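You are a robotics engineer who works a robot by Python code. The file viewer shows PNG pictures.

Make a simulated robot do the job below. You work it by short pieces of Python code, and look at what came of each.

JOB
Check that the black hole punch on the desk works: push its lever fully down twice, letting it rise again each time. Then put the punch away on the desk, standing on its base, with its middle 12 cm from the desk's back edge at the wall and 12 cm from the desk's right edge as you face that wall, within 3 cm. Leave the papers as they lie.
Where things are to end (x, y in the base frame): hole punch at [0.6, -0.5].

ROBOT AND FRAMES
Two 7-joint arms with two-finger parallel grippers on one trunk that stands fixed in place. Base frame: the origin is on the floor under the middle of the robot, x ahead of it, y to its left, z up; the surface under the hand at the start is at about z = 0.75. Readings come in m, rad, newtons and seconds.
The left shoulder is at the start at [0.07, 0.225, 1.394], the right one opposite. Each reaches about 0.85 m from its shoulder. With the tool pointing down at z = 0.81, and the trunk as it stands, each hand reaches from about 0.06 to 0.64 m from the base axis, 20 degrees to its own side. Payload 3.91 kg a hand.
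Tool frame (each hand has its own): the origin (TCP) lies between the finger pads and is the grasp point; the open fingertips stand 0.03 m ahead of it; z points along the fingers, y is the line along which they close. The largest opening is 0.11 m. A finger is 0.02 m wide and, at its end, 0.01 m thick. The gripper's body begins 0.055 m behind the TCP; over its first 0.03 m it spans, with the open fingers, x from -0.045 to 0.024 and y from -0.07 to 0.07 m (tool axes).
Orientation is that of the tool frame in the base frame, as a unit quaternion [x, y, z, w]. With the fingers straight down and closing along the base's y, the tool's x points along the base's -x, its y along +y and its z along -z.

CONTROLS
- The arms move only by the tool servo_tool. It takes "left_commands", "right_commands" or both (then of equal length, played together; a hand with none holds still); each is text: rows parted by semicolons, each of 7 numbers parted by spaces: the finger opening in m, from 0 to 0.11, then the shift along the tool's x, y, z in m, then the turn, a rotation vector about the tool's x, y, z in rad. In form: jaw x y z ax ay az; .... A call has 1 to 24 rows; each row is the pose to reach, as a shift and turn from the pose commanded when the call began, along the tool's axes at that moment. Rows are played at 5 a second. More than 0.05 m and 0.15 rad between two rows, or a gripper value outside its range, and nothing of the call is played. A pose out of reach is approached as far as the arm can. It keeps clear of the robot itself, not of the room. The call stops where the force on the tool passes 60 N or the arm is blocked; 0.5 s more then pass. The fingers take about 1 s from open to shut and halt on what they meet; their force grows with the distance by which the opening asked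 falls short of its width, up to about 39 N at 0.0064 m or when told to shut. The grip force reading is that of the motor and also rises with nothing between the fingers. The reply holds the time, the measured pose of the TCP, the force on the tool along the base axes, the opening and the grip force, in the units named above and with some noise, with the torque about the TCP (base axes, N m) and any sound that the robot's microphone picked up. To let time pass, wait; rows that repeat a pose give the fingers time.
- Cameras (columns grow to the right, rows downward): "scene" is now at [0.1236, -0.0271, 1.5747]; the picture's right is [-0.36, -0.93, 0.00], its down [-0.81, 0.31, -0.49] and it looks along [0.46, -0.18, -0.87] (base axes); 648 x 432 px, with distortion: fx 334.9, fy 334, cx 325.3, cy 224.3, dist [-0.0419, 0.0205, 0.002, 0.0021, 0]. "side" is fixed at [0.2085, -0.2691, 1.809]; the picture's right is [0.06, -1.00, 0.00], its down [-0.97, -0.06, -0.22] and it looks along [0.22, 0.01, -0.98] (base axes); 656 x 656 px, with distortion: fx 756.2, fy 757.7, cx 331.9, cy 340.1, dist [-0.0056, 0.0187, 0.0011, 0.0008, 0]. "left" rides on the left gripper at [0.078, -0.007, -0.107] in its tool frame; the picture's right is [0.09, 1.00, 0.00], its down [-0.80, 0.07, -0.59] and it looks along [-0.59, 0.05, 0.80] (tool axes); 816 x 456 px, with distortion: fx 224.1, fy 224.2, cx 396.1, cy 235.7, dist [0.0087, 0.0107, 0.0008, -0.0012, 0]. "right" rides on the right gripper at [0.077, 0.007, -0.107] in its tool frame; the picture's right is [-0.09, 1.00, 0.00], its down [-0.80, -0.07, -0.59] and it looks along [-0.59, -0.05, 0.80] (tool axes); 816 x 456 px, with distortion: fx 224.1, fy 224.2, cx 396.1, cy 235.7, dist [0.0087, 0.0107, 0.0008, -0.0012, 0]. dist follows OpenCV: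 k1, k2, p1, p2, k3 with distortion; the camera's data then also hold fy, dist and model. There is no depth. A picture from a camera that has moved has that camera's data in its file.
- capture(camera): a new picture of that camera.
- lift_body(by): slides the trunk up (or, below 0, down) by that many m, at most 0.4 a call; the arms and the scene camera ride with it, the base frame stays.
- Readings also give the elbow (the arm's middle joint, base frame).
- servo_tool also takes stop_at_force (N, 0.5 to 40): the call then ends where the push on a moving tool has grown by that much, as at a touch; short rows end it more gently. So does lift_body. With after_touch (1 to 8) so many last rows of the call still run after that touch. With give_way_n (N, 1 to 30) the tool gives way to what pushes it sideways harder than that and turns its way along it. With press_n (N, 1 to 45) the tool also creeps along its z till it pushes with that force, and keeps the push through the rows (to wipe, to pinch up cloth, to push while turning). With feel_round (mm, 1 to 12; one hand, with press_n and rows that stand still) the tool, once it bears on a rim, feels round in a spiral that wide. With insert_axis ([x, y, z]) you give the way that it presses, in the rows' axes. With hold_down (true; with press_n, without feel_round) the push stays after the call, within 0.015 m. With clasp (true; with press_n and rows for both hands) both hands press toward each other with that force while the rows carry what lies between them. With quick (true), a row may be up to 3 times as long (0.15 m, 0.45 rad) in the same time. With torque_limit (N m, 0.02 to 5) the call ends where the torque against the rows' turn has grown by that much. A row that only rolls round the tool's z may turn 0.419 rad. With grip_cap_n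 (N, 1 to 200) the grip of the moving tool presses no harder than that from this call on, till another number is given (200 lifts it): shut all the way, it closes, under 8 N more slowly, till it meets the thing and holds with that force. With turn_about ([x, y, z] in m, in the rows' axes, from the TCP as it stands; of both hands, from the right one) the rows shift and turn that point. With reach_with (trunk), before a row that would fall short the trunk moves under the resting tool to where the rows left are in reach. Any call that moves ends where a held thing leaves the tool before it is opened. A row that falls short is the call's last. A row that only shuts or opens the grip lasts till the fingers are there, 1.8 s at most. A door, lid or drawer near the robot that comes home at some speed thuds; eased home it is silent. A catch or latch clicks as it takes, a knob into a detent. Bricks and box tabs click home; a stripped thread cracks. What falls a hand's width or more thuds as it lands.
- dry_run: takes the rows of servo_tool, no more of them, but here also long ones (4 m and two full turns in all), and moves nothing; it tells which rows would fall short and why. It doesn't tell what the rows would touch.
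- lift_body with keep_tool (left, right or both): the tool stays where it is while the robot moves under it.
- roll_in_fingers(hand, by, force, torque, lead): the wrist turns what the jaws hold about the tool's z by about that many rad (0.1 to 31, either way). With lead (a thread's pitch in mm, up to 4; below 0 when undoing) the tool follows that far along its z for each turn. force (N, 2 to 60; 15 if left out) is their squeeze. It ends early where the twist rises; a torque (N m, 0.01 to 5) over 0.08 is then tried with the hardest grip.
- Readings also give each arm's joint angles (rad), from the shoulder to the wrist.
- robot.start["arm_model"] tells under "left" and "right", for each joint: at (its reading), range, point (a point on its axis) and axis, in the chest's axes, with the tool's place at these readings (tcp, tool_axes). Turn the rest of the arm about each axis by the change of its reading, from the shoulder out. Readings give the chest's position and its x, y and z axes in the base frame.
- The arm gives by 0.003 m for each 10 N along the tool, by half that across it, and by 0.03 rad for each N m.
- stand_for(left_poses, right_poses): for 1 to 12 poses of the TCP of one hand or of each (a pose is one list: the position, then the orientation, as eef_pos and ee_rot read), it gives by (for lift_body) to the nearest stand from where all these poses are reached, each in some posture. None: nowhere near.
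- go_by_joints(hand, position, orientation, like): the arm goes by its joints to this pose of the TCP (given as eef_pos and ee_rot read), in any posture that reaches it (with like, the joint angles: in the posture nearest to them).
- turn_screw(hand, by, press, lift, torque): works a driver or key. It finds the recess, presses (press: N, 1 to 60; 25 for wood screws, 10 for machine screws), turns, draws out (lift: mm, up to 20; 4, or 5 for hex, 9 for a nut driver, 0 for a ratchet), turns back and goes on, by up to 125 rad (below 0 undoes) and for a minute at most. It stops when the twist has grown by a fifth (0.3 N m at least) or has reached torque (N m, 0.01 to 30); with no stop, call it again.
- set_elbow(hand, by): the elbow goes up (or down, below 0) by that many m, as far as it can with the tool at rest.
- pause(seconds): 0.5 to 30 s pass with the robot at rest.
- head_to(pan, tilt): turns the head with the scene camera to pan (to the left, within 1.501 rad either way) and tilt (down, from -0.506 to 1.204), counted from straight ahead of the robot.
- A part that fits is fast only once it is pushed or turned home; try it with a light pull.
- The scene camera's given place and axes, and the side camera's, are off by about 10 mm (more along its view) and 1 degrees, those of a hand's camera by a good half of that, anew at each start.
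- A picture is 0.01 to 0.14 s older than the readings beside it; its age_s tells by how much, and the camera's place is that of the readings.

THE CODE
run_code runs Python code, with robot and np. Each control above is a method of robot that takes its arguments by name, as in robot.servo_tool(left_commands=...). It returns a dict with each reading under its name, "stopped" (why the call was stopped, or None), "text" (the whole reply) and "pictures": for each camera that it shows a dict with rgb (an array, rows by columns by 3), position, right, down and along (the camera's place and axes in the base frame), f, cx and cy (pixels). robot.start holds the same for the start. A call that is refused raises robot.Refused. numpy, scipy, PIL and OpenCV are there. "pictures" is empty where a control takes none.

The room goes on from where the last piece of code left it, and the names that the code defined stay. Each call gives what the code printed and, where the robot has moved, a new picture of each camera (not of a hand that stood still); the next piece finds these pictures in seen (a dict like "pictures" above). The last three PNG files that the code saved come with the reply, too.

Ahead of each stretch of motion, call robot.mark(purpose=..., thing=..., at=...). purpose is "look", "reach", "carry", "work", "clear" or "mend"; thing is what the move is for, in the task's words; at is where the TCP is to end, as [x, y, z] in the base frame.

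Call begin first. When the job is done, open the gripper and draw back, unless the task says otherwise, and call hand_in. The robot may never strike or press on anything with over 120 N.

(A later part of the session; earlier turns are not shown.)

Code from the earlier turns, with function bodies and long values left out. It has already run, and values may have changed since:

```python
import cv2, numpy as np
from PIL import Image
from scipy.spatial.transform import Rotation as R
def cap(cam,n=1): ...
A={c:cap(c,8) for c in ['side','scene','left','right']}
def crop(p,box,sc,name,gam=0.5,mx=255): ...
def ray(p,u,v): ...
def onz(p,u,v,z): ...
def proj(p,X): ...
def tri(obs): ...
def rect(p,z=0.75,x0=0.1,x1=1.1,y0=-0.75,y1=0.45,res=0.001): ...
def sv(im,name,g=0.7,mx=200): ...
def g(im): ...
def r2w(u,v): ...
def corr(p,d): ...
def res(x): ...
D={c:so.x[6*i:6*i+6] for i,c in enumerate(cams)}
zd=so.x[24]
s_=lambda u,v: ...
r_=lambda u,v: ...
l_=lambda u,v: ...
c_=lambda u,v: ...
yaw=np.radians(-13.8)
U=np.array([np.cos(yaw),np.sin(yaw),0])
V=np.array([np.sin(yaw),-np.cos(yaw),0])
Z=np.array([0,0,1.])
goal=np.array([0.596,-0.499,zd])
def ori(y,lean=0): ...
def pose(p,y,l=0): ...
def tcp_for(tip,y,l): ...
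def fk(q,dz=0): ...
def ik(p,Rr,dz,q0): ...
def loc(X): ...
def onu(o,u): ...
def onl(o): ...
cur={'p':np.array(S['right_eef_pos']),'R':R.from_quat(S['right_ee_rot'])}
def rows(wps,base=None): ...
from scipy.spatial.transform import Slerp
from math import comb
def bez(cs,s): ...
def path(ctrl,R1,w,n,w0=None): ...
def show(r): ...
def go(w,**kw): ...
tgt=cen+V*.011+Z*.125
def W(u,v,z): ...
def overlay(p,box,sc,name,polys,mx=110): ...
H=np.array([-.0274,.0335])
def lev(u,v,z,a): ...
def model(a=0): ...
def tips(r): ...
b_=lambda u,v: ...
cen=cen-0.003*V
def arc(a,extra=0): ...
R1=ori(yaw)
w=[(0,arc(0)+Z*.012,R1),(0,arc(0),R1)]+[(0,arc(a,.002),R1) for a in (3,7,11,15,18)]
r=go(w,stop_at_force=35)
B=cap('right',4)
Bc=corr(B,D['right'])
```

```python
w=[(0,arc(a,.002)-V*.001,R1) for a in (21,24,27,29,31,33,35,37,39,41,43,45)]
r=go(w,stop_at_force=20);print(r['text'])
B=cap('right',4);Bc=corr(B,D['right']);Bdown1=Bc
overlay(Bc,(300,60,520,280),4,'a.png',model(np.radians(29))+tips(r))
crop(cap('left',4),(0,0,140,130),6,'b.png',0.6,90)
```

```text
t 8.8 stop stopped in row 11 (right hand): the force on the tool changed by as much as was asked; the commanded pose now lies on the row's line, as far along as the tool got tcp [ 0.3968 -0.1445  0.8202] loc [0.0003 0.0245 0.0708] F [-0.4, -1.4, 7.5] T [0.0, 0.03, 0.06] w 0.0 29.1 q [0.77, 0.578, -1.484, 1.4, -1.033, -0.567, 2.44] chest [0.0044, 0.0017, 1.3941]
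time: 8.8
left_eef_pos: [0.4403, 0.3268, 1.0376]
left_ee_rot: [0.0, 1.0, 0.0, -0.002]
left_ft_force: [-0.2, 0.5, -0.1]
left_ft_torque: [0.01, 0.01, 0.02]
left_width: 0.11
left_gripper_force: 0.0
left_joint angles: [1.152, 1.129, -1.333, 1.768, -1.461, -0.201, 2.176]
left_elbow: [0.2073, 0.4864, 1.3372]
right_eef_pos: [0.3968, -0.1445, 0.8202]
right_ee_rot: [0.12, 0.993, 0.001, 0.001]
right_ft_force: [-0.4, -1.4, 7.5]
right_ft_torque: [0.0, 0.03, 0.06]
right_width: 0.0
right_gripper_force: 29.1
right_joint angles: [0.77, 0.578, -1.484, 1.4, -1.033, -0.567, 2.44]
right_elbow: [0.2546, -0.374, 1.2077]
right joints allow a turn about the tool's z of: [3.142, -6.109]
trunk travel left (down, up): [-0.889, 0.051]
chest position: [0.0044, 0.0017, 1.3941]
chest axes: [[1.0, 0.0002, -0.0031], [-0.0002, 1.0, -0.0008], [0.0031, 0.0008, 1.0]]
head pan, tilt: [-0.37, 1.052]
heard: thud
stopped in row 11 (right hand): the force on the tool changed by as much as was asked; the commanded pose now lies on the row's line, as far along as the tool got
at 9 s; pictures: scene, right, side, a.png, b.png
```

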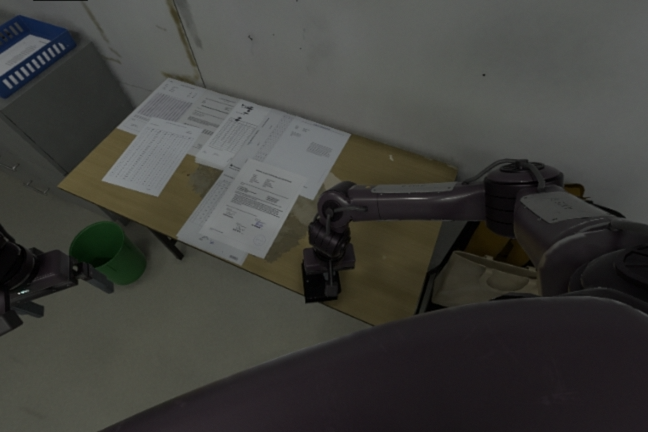

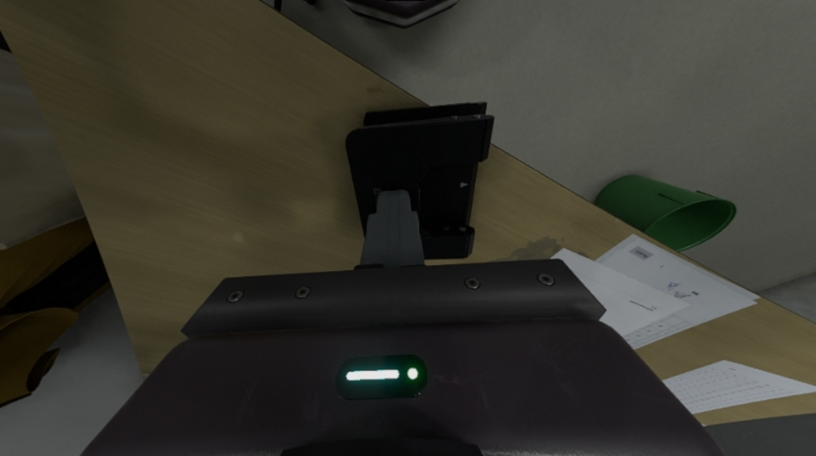

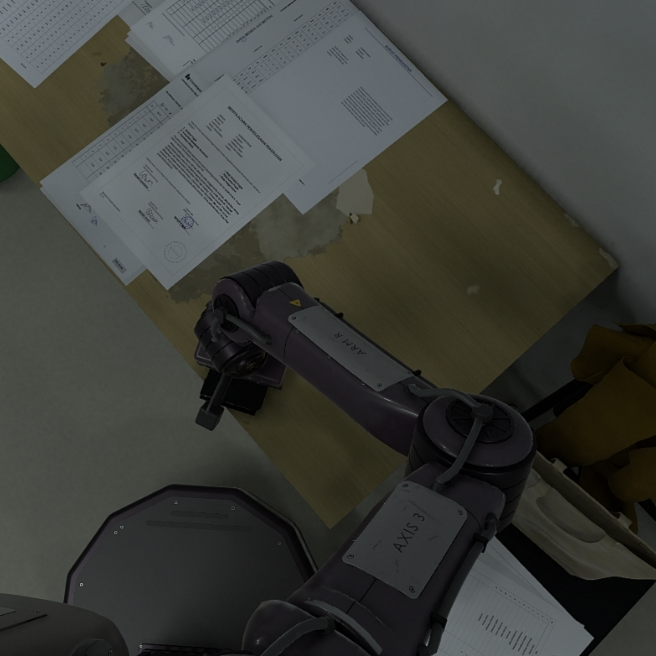

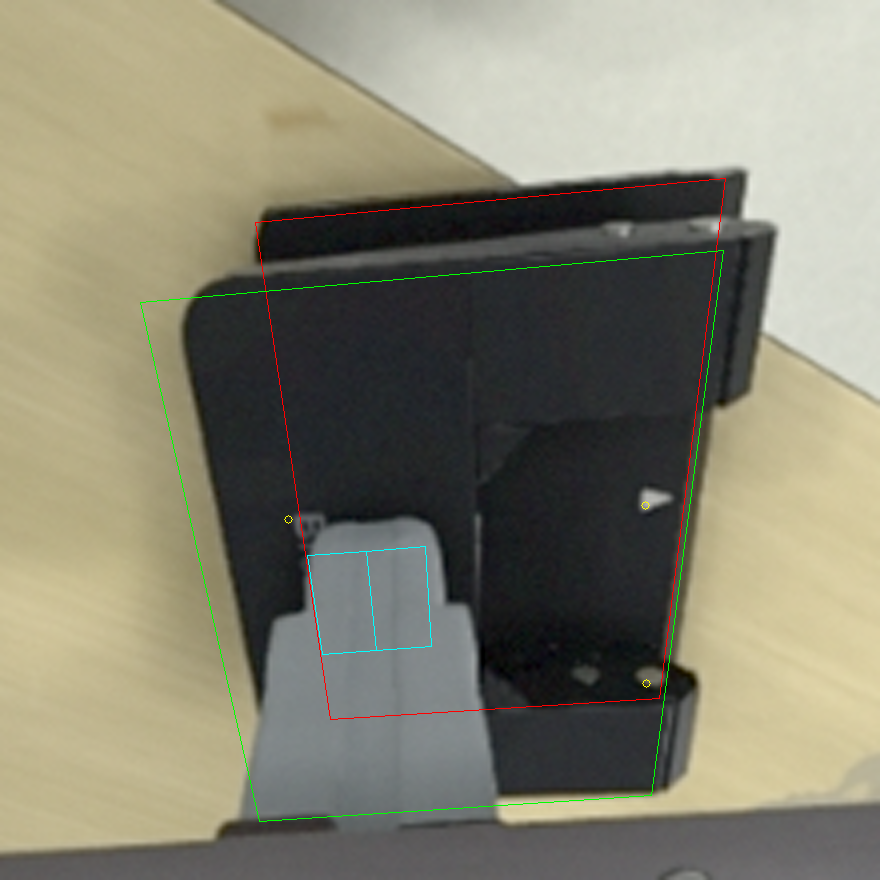

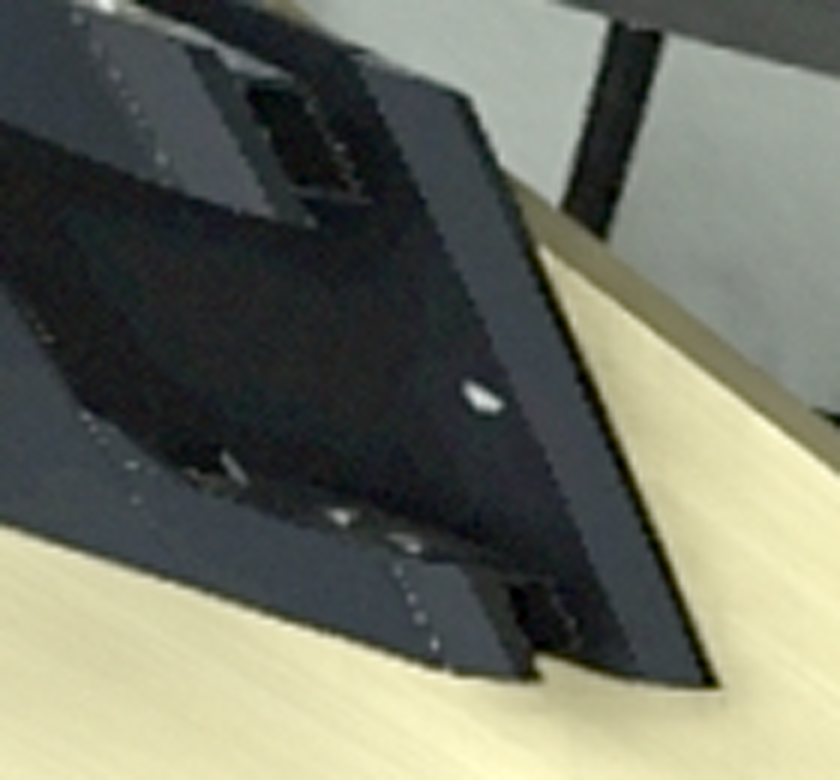

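```python
cen=cen-0.002*V
robot.mark(purpose='work',thing="hole punch's lever",at=(arc(0)+Z*.012).tolist())
w=[(0,arc(a),R1) for a in (24,17,9,2)]+[(0,arc(0)+Z*.007-V*.001,R1),(0,arc(0)+Z*.012-V*.001,R1)]
r=go(w);print([l for l in r['text'].split('\n') if 'heard' in l])
B=cap('right',4);Bc=corr(B,D['right'])
overlay(Bc,(300,60,520,280),4,'a.png',model(0)+tips(r))
crop(cap('left',4),(0,0,140,130),7,'b.png',0.6,90)
```

```text
t 10.7 stop None tcp [ 0.3981 -0.1307  0.857 ] loc [-0.0017  0.0128  0.1076] F [0.3, -0.1, -0.1] T [-0.02, 0.01, -0.01] w 0.0 29.7 q [0.801, 0.585, -1.433, 1.497, -1.168, -0.595, 2.553] chest [0.0059, 0.0014, 1.3943]
[]
at 11 s; pictures: scene, right, side, a.png, b.png
```

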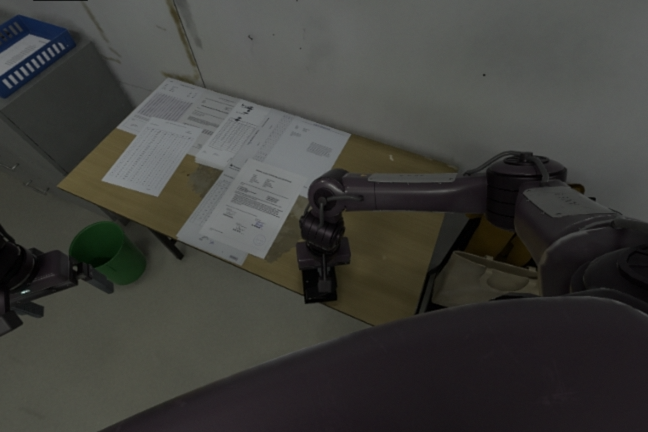

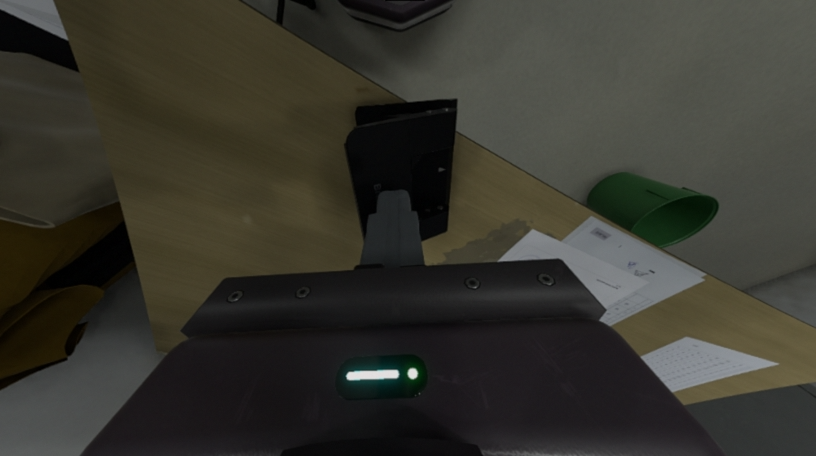

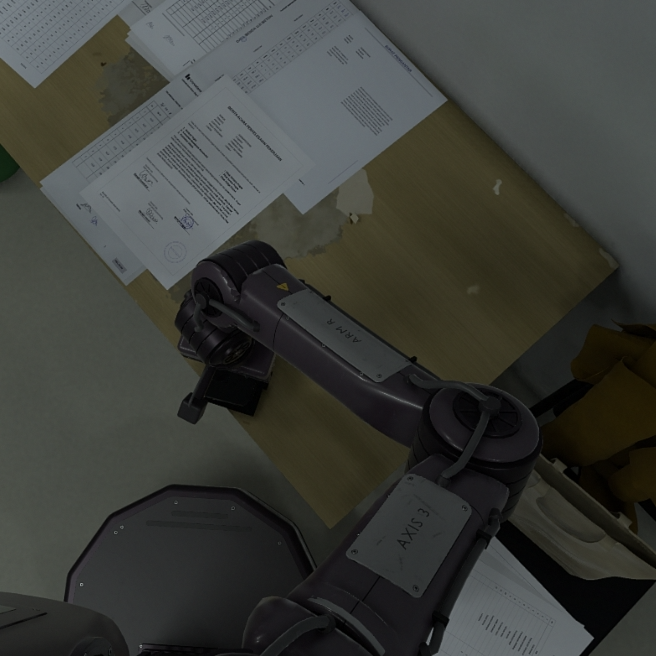

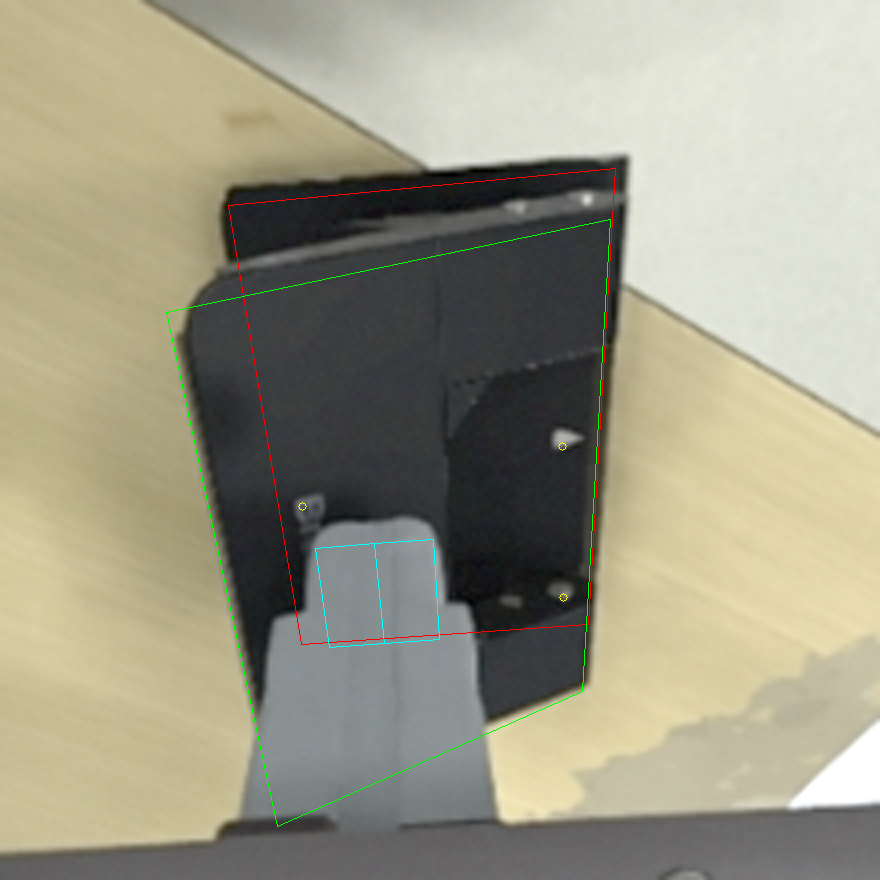

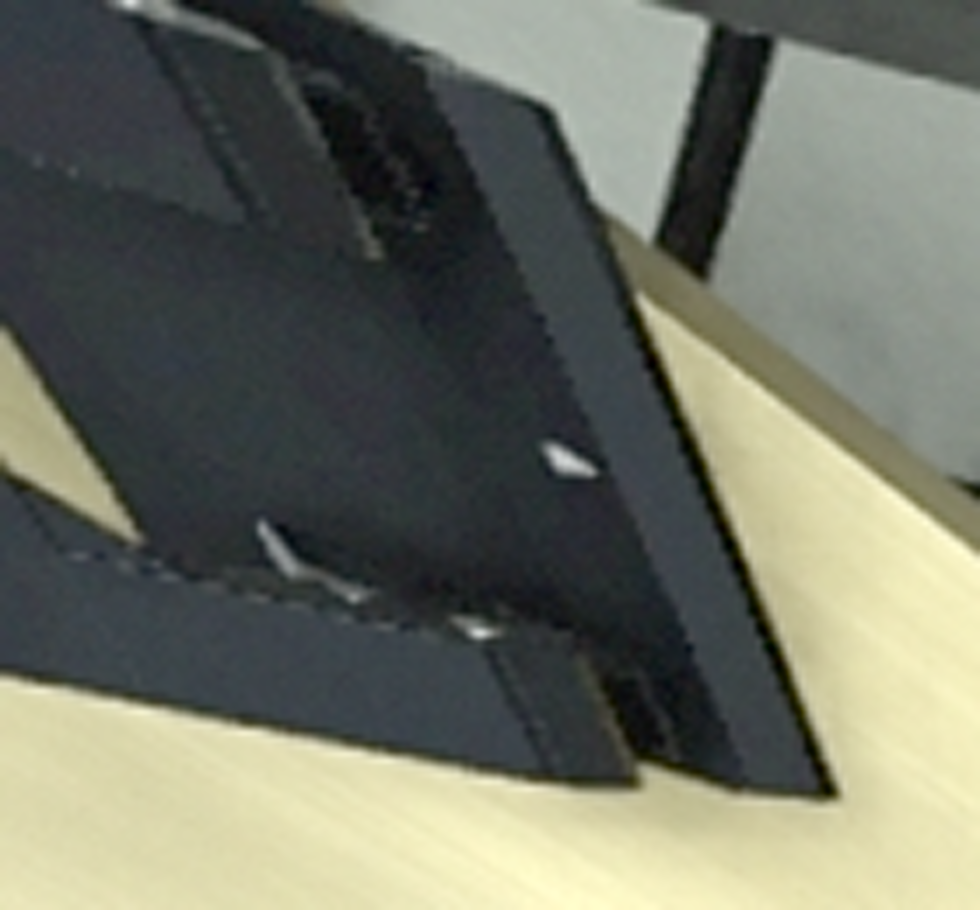

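```python
cur['p']=np.array(r['right_eef_pos'])
robot.mark(purpose='work',thing="hole punch's lever",at=arc(29).tolist())
w=[(0,arc(0)-V*.001,R1)]+[(0,arc(a,.001)+V*(a/29*.002-.001),R1) for a in (4,8,12,16,20,24,27,29)]+[(0,arc(29,.001+e)+V*.001,R1) for e in (.002,.004,.006,.008,.010,.012,.014,.016)]
r=go(w,stop_at_force=28);print([l for l in r['text'].split('\n') if 'heard' in l])
B=cap('right',4);Bc=corr(B,D['right'])
overlay(Bc,(300,60,520,280),4,'a.png',model(np.radians(29))+tips(r))
crop(cap('left',4),(0,0,140,130),6,'b.png',0.6,90)
```

```text
t 14.6 stop stopped in row 16 (right hand): the force on the tool changed by as much as was asked; the commanded pose now lies on the row's line, as far along as the tool got tcp [ 0.3988 -0.1435  0.82  ] loc [0.0021 0.0251 0.0706] F [-0.1, 0.1, 7.9] T [0.04, -0.04, 0.03] w 0.0 29.5 q [0.754, 0.571, -1.452, 1.389, -1.044, -0.578, 2.426] chest [0.005, 0.0003, 1.3931]
['heard: thud']
at 15 s; pictures: scene, right, side, a.png, b.png
```

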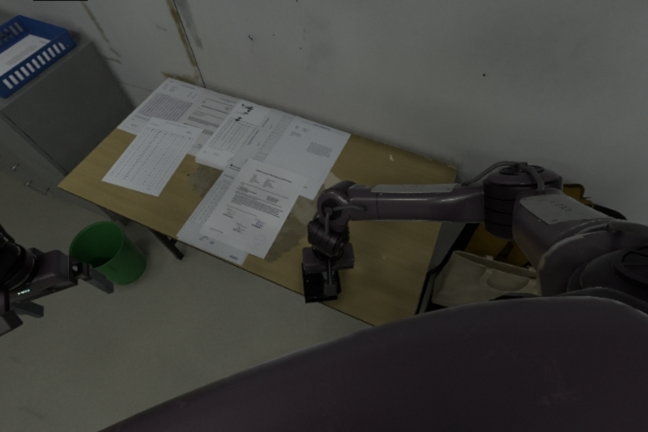

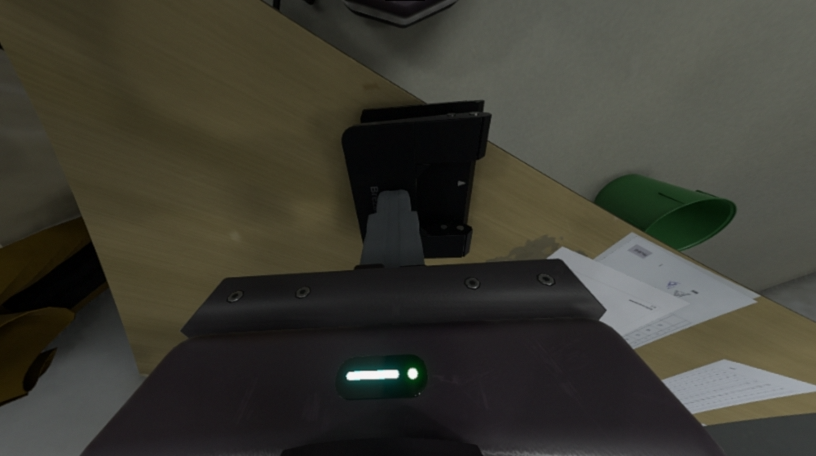

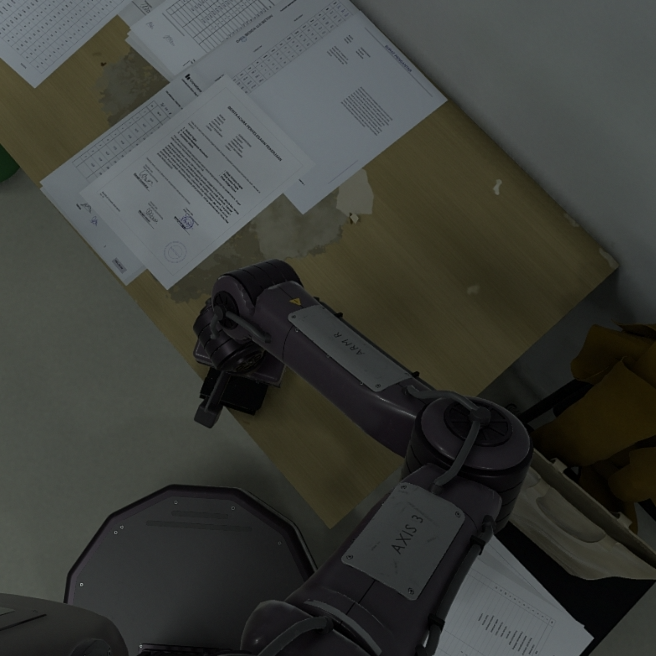

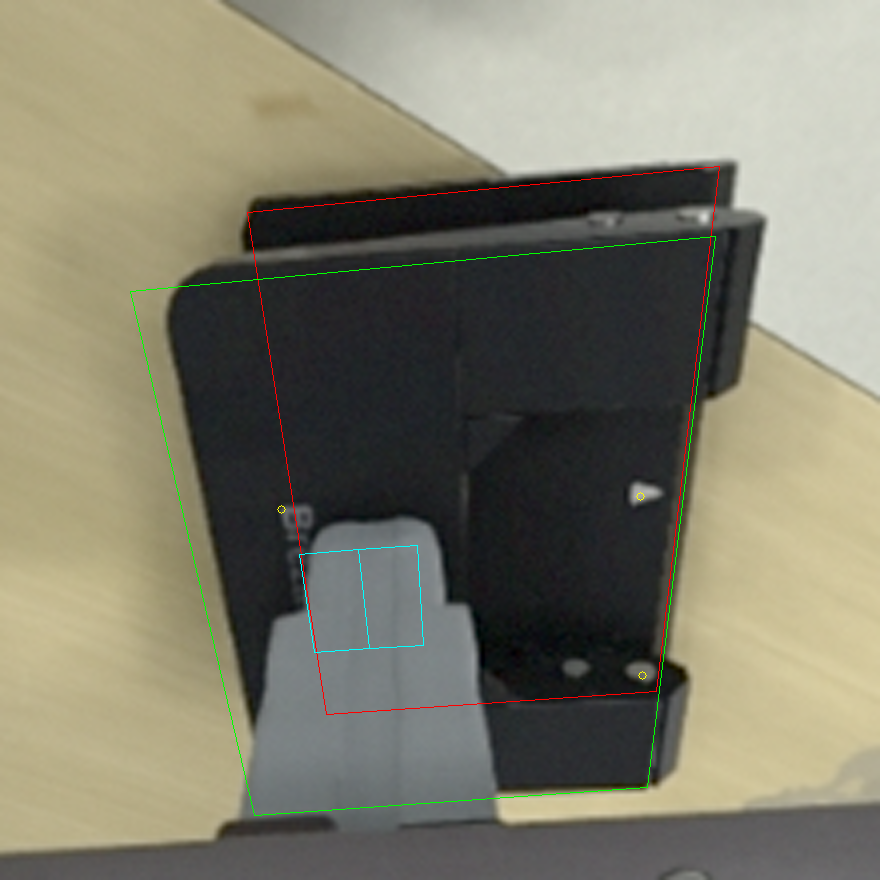

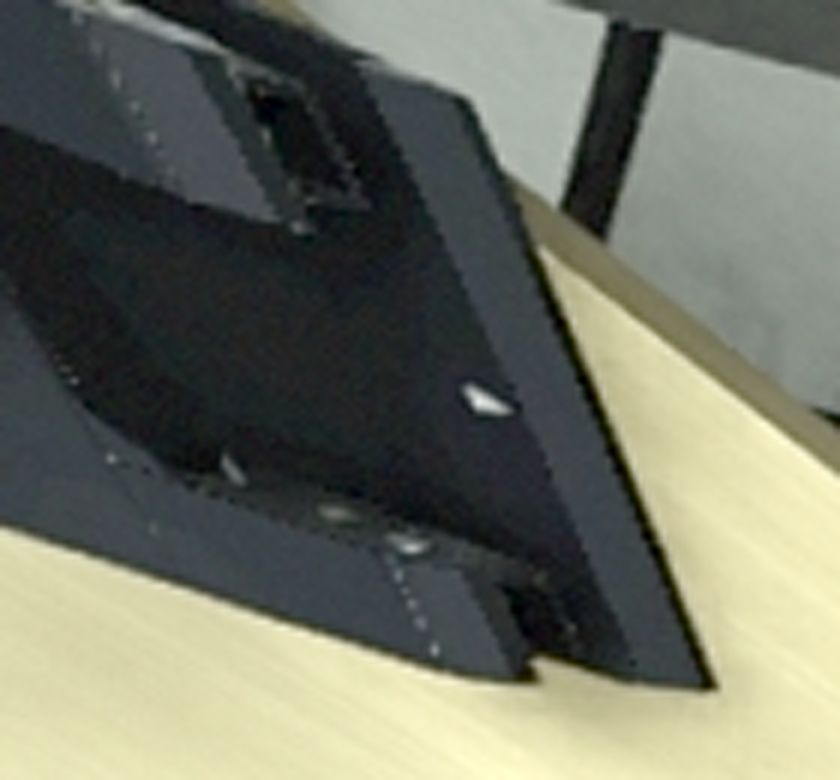

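```python
yg=yaw+np.pi/2
def grip_pose(c,turn,lean,back=0,up=0):
    Rz=R.from_euler('z',turn);Rr=ori(yg+turn,-lean)
    return c+Rz.apply(V*.003+Z*.052)-Rr.apply([0,0,.010+back])+Z*up,Rr
q0=np.array(r['right_joint angles'])
for l,t,up in ((29,59,0),(25,59,0),(33,59,0),(29,75,0),(29,59,.05),(29,59,.08),(29,28,.08),(29,28,.12),(20,59,.08)):
    L=np.radians(l);t_=np.radians(t)
    w=[(0,arc(0)+Z*(.012+up),R1),(.11,*grip_pose(cen,0,L,.045,up)),(.11,*grip_pose(cen,0,L,0,up)),(.1,*grip_pose(cen,0,L,0,up+.04)),(.1,*grip_pose(goal,t_,L,0,up+.03)),(.1,*grip_pose(goal,t_,L,0,up-.003)),(.11,*grip_pose(goal,t_,L,.1,up))]
    q=q0;o=[]
    for x in w:
        q,e,_=ik(x[1],x[2],0,q);o.append((q.round(2),round(e,1)))
    print(l,t,up,robot.dry_run(right_commands=rows(w))['text']);print('   ',o[2],o[5])
```

```text
29 59 0 every row is in reach
    (array([ 1.01, -0.11, -2.1 ,  0.71, -1.35, -0.23,  1.27]), np.float64(0.0)) (array([ 0.97,  0.37, -2.55,  0.25, -0.34,  0.19, -0.09]), np.float64(0.0))
25 59 0 right hand would fall short: row 6 (row 6: joint 3 at its end (1 is at the shoulder); short by 0.006 m and 0.0 rad; another posture of the arm reaches the last pose; with reach_with the robot looks for a place from which the rows are in reach)
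    (array([ 1.  ,  0.  , -1.95,  0.83, -1.34, -0.36,  1.23]), np.float64(0.0)) (array([ 0.93,  0.34, -2.55,  0.12, -0.34,  0.34, -0.1 ]), np.float64(3.4))
33 59 0 every row is in reach
    (array([ 1.  , -0.25, -2.28,  0.55, -1.36, -0.06,  1.28]), np.float64(0.0)) (array([ 1.01,  0.4 , -2.54,  0.38, -0.34,  0.04, -0.08]), np.float64(0.0))
29 75 0 every row is in reach
    (array([ 1.01, -0.11, -2.1 ,  0.71, -1.35, -0.23,  1.27]), np.float64(0.0)) (array([ 1.03,  0.49, -2.52,  0.44, -0.17,  0.14, -0.36]), np.float64(0.0))
29 59 0.05 every row is in reach
    (array([ 1.21, -0.06, -2.22,  1.03, -1.37, -0.07,  1.47]), np.float64(0.0)) (array([ 1.27,  0.56, -2.53,  0.74, -0.41, -0.  , -0.15]), np.float64(0.0))
29 59 0.08 every row is in reach
    (array([ 1.32, -0.05, -2.25,  1.17, -1.37, -0.01,  1.54]), np.float64(0.0)) (array([ 1.38,  0.63, -2.53,  0.88, -0.46, -0.05, -0.18]), np.float64(0.0))
29 28 0.08 every row is in reach
    (array([ 1.32, -0.05, -2.25,  1.17, -1.37, -0.01,  1.54]), np.float64(0.0)) (array([ 1.23,  0.37, -2.55,  0.45, -0.77,  0.2 ,  0.3 ]), np.float64(0.0))
29 28 0.12 every row is in reach
    (array([ 1.45, -0.03, -2.27,  1.32, -1.38,  0.07,  1.62]), np.float64(0.0)) (array([ 1.41,  0.46, -2.55,  0.7 , -0.82,  0.12,  0.31]), np.float64(0.0))
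20 59 0.08 every row is in reach
    (array([ 1.26,  0.17, -2.03,  1.32, -1.36, -0.22,  1.48]), np.float64(0.0)) (array([ 1.36,  0.59, -2.53,  0.73, -0.49,  0.21, -0.21]), np.float64(0.0))
at 15 s; pictures: scene, side
```

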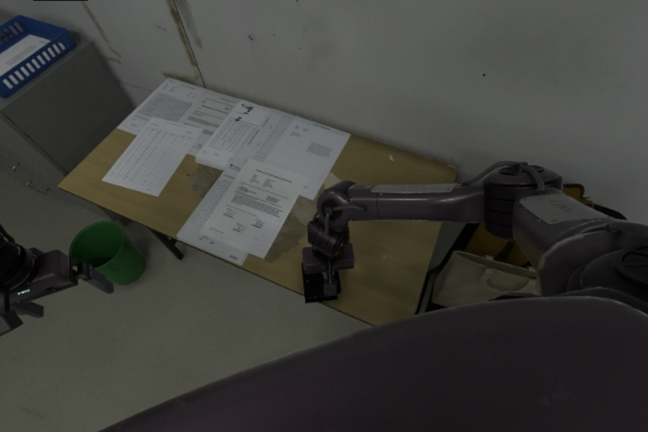

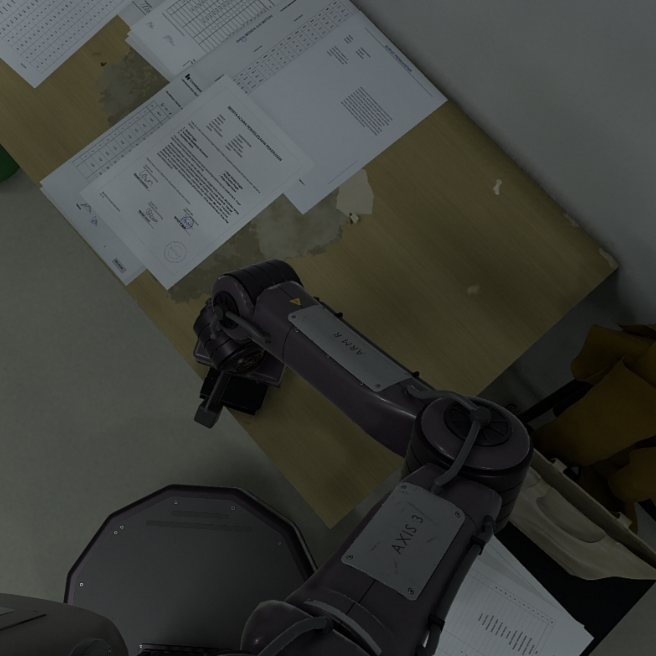

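```python
L=np.radians(33)
cur['R']=R1
w1=[(0,arc(a),R1) for a in (24,17,9,2)]+[(0,arc(0)+Z*.009-V*.001,R1)]
sv_=dict(cur);cur['p']=w1[-1][1]
pg,Rg=grip_pose(cen,0,L,.048)
w2=path([cur['p']+Z*.035,pg+Z*.025],Rg,.11,18,0.0)
cur.update(sv_)
def clr(x):
    m=1
    for s in(1,-1):
        for a in(-.012,.012):
            for b in(0,.012):
                l=loc(x[1]+x[2].apply([a,s*(x[0]/2+b),.03]))
                m=min(m,l[2]-np.interp(l[1],[-.032,.04],[.039,.08]))
    return round(m,3)
print([float(clr(x)) for x in w2])
d=robot.dry_run(right_commands=rows(w1+w2))['text'];print(d)
if d.startswith('every') and min(clr(x) for x in w2)>0.004:
    robot.mark(purpose='work',thing="hole punch's lever",at=w1[-1][1].tolist())
    r=go(w1)
    robot.mark(purpose='reach',thing="hole punch",at=pg.tolist())
    r=go(w2);print(loc(pg))
    ps=[robot.capture(camera='right') for i in range(8)]
    B=cap('right',6);Bc=corr(B,D['right'])
    overlay(Bc,(270,90,530,290),4,'a.png',model(0)+tips(r))
```

```text
[0.005, 0.004, 0.004, 0.007, 0.011, 0.015, 0.02, 0.023, 0.027, 0.032, 0.035, 0.038, 0.042, 0.045, 0.047, 0.048, 0.049, 0.049]
every row is in reach
at 15 s; pictures: scene, side
```

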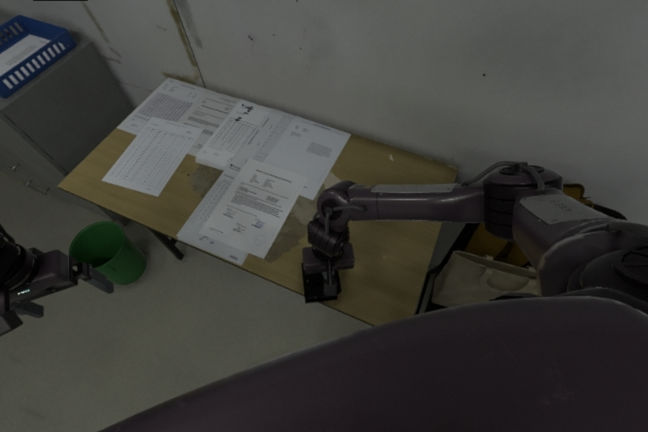

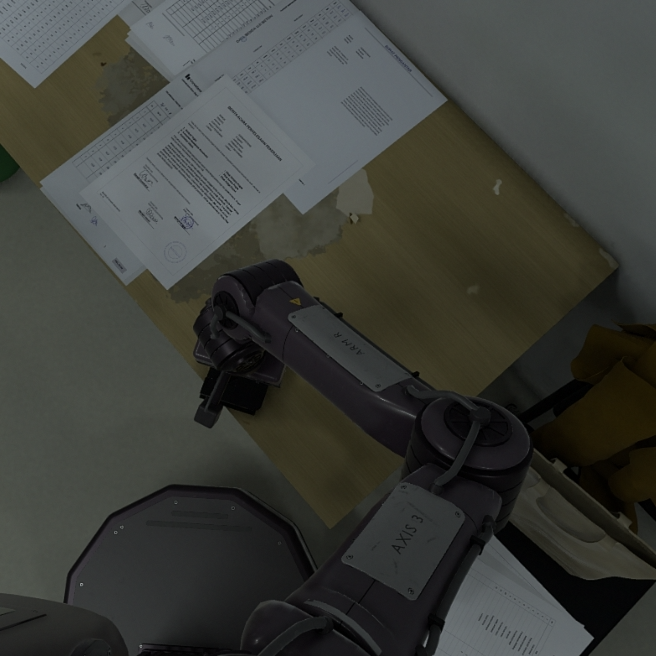

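```python
w1=[(0,arc(a),R1) for a in (24,17,9,2)]+[(0,arc(0)+Z*.008-V*.001,R1),(0,arc(0)+Z*.016-V*.003,R1)]
sv_=dict(cur);cur['p']=w1[-1][1]
pg,Rg=grip_pose(cen,0,L,.044)
w2=path([cur['p']+Z*.012-V*.005,pg+Z*.02,pg],Rg,.11,18,0.0)
cur.update(sv_)
print([float(clr(x)) for x in w2])
d=robot.dry_run(right_commands=rows(w1+w2))['text'];print(d)
if d.startswith('every') and min(clr(x) for x in w2)>0.004:
    robot.mark(purpose='work',thing="hole punch's lever",at=w1[-1][1].tolist())
    r=go(w1)
    robot.mark(purpose='reach',thing="hole punch",at=pg.tolist())
    r=go(w2);print(loc(pg))
    B=cap('right',6);Bc=corr(B,D['right'])
    overlay(Bc,(270,90,530,290),4,'a.png',model(0)+tips(r))
```

```text
[0.013, 0.012, 0.012, 0.012, 0.014, 0.016, 0.017, 0.018, 0.018, 0.019, 0.02, 0.021, 0.022, 0.022, 0.022, 0.021, 0.02, 0.02]
every row is in reach
t 16.4 stop None tcp [ 0.3984 -0.1273  0.8611] loc [-0.0022  0.0095  0.1117] F [-0.2, -0.4, -0.6] T [0.0, 0.0, -0.01] w 0.0 29.5 q [0.785, 0.578, -1.398, 1.501, -1.194, -0.613, 2.557] chest [0.0055, -0.0, 1.3933]
t 21.0 stop None tcp [ 0.4069 -0.0928  0.844 ] loc [-0.0022 -0.0261  0.0946] F [0.2, -0.3, -0.7] T [-0.01, -0.01, 0.02] w 0.1101 0.1 q [1.098, -0.248, -2.269, 0.705, -1.426, -0.03, 1.381] chest [0.0055, 0.0035, 1.3932]
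[-0.     -0.0264  0.0973]
at 21 s; pictures: scene, right, side, a.png
```

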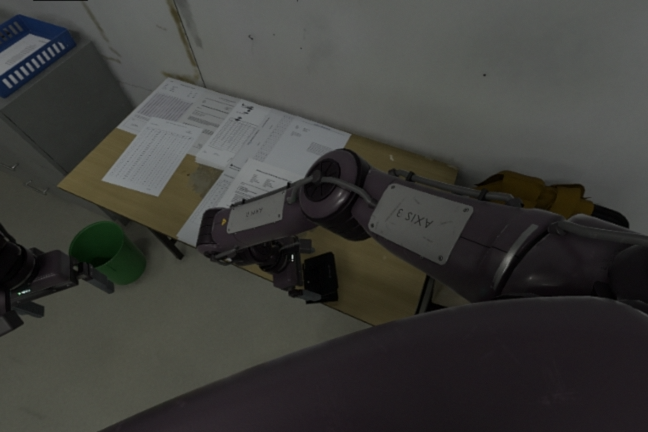

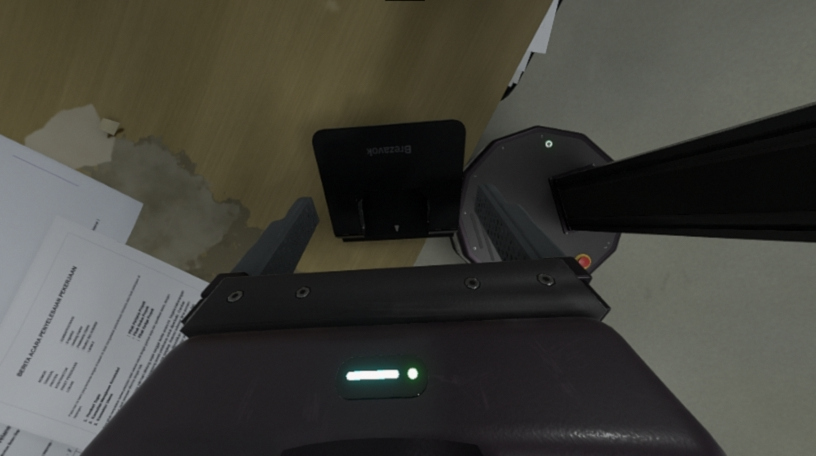

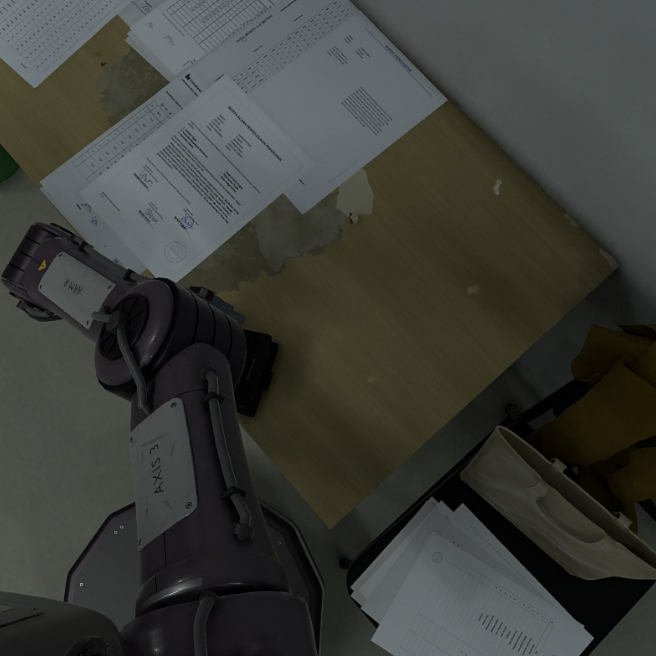

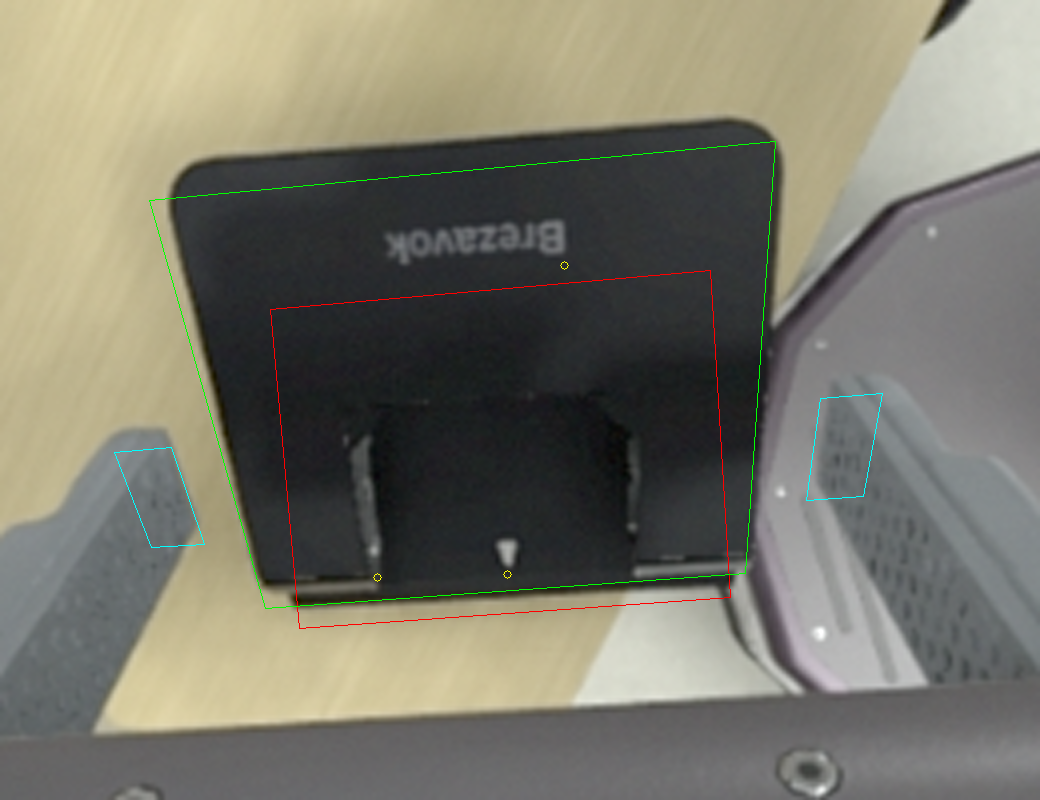

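```python
cur['p']=np.array(r['right_eef_pos'])
cen=cen-0.001*U
yaw=np.radians(-14.7);U=np.array([np.cos(yaw),np.sin(yaw),0]);V=np.array([np.sin(yaw),-np.cos(yaw),0]);yg=yaw+np.pi/2
pg,Rg=grip_pose(cen,0,L,0)
w=path([pg],Rg,.11,7)
robot.mark(purpose='reach',thing="hole punch",at=pg.tolist())
r=go(w,stop_at_force=3)
if not r['stopped']:
    r=go([(0,pg,Rg)])
B=cap('right',4);Bc=corr(B,D['right']);Bg=Bc
overlay(Bc,(250,70,550,310),3,'a.png',model(0)+tips(r))
crop(cap('left',4),(0,0,220,170),5,'b.png',0.6,110)
crop(cap('scene',4),(265,225,365,325),9,'c.png',0.6,110)
```

```text
t 23.4 stop None tcp [ 0.401  -0.1168  0.8098] loc [-0.0012 -0.0013  0.0604] F [-0.6, -0.7, 0.1] T [0.02, 0.02, 0.02] w 0.1101 0.1 q [0.99, -0.22, -2.227, 0.574, -1.379, -0.119, 1.285] chest [0.0055, 0.0031, 1.3937]
t 24.4 stop None tcp [ 0.4034 -0.1159  0.8095] loc [ 0.0009 -0.0028  0.0601] F [0.1, -1.2, 2.4] T [0.13, -0.02, -0.05] w 0.1041 39.4 q [0.984, -0.23, -2.231, 0.555, -1.379, -0.113, 1.278] chest [0.0052, 0.0032, 1.3937]
at 24 s; pictures: scene, right, side, a.png, b.png, c.png
```

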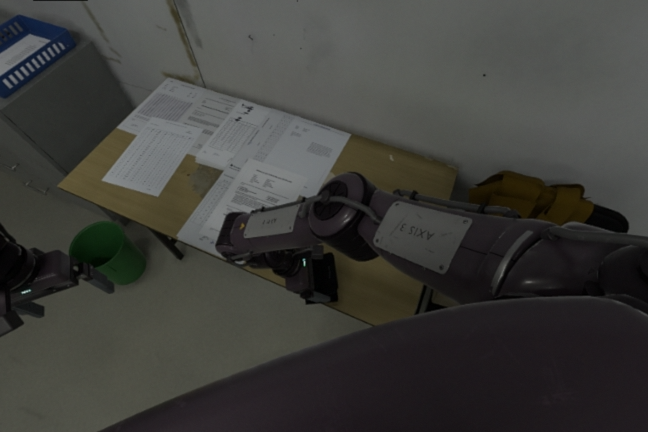

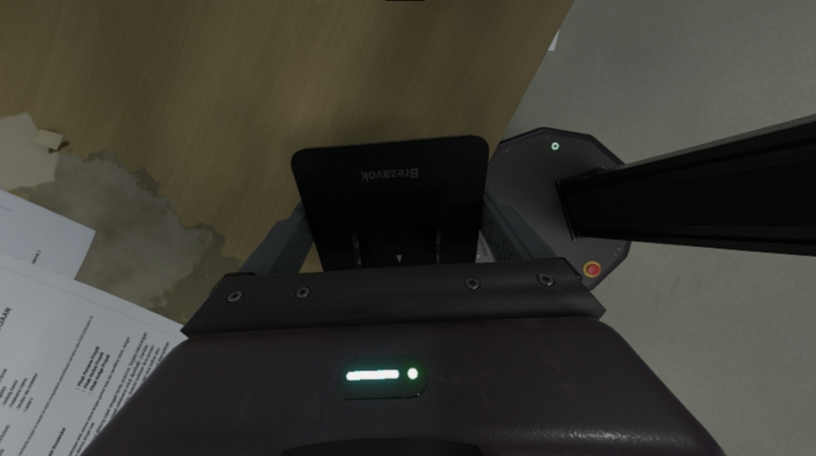

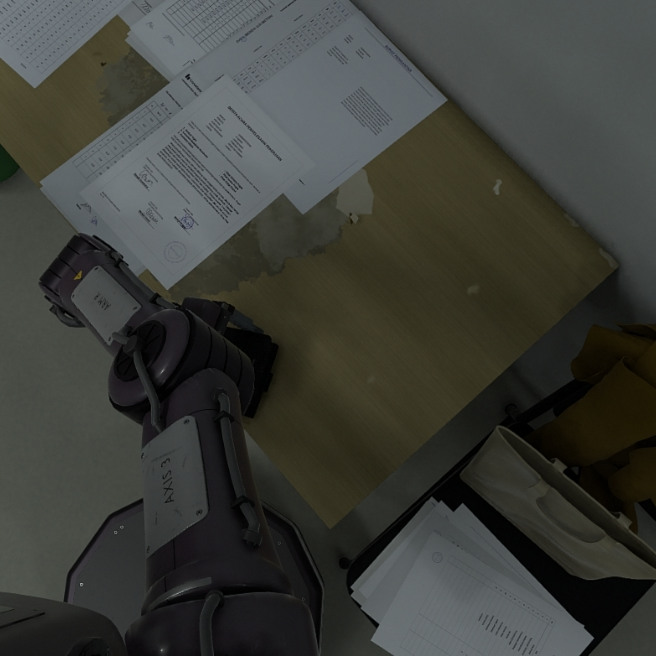

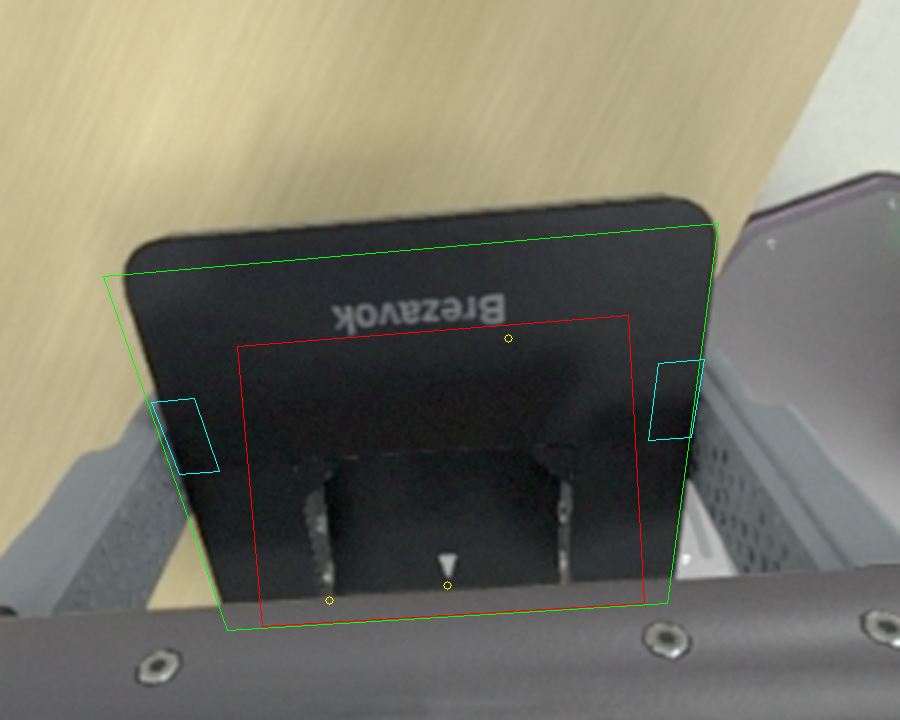

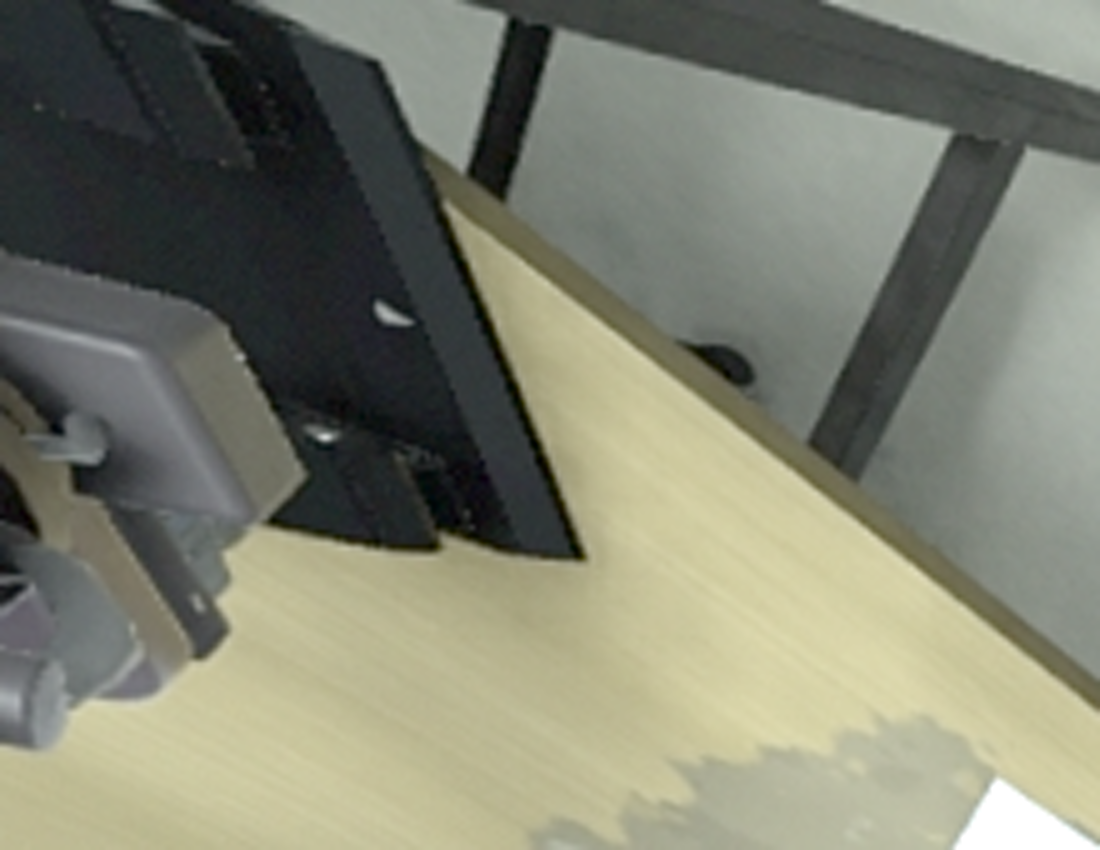

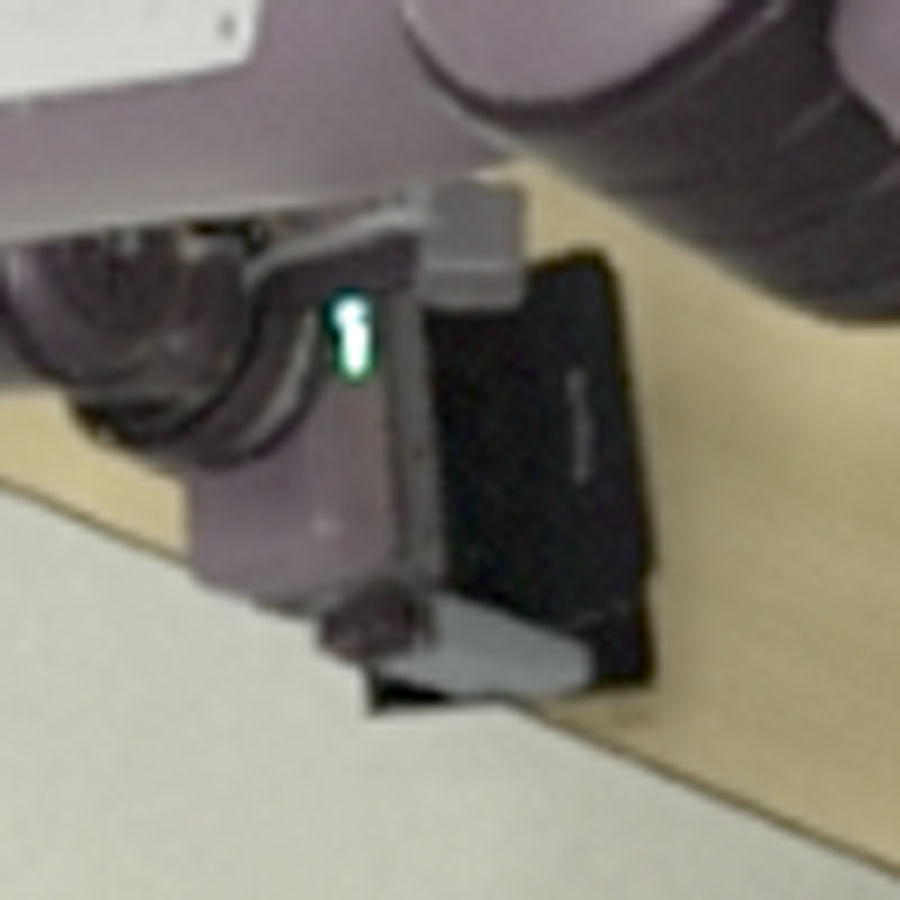

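```python
Sd=corr(cap('side',6),D['side'])
fr=onz(Sd,332,528,zd);br=onz(Sd,619.5,265.5,zd);bk=onz(Sd,447,97,zd)
e1=(fr-br)/np.linalg.norm(fr-br);e2=(bk-br)/np.linalg.norm(bk-br)
print(br+.12*e1+.12*e2,np.degrees(np.arctan2(e1[1],e1[0])),np.degrees(np.arctan2(e2[1],e2[0])))
goal=np.array([0.596,-0.499,zd]);turn=np.radians(45.2)-yaw
pp_,Rp=grip_pose(goal,turn,L)
robot.mark(purpose='carry',thing="hole punch",at=pp_.tolist())
dirn=(goal-cen)/np.linalg.norm(goal-cen)
w=path([pg+Z*.022,pg+Z*.03+dirn*.015],Rg,0,4)
r=go(w)
B=cap('right',4);Bc=corr(B,D['right'])
a=crop(Bg,(270,110,520,290),3,'a.png',0.6,110);b=crop(Bc,(270,110,520,290),3,'a.png',0.6,110)
Image.fromarray(np.vstack([a,b])).save('a.png')
```

```text
[ 0.5917 -0.4982  0.7494] 134.89130212877416 45.05299086236156
t 25.6 stop None tcp [ 0.4099 -0.1298  0.8408] loc [0.0107 0.009  0.0914] F [0.1, -0.1, -2.6] T [0.0, 0.01, 0.02] w 0.1041 38.9 q [1.093, -0.11, -2.164, 0.796, -1.433, -0.154, 1.353] chest [0.006, 0.003, 1.3937]
at 26 s; pictures: scene, right, side, a.png
```

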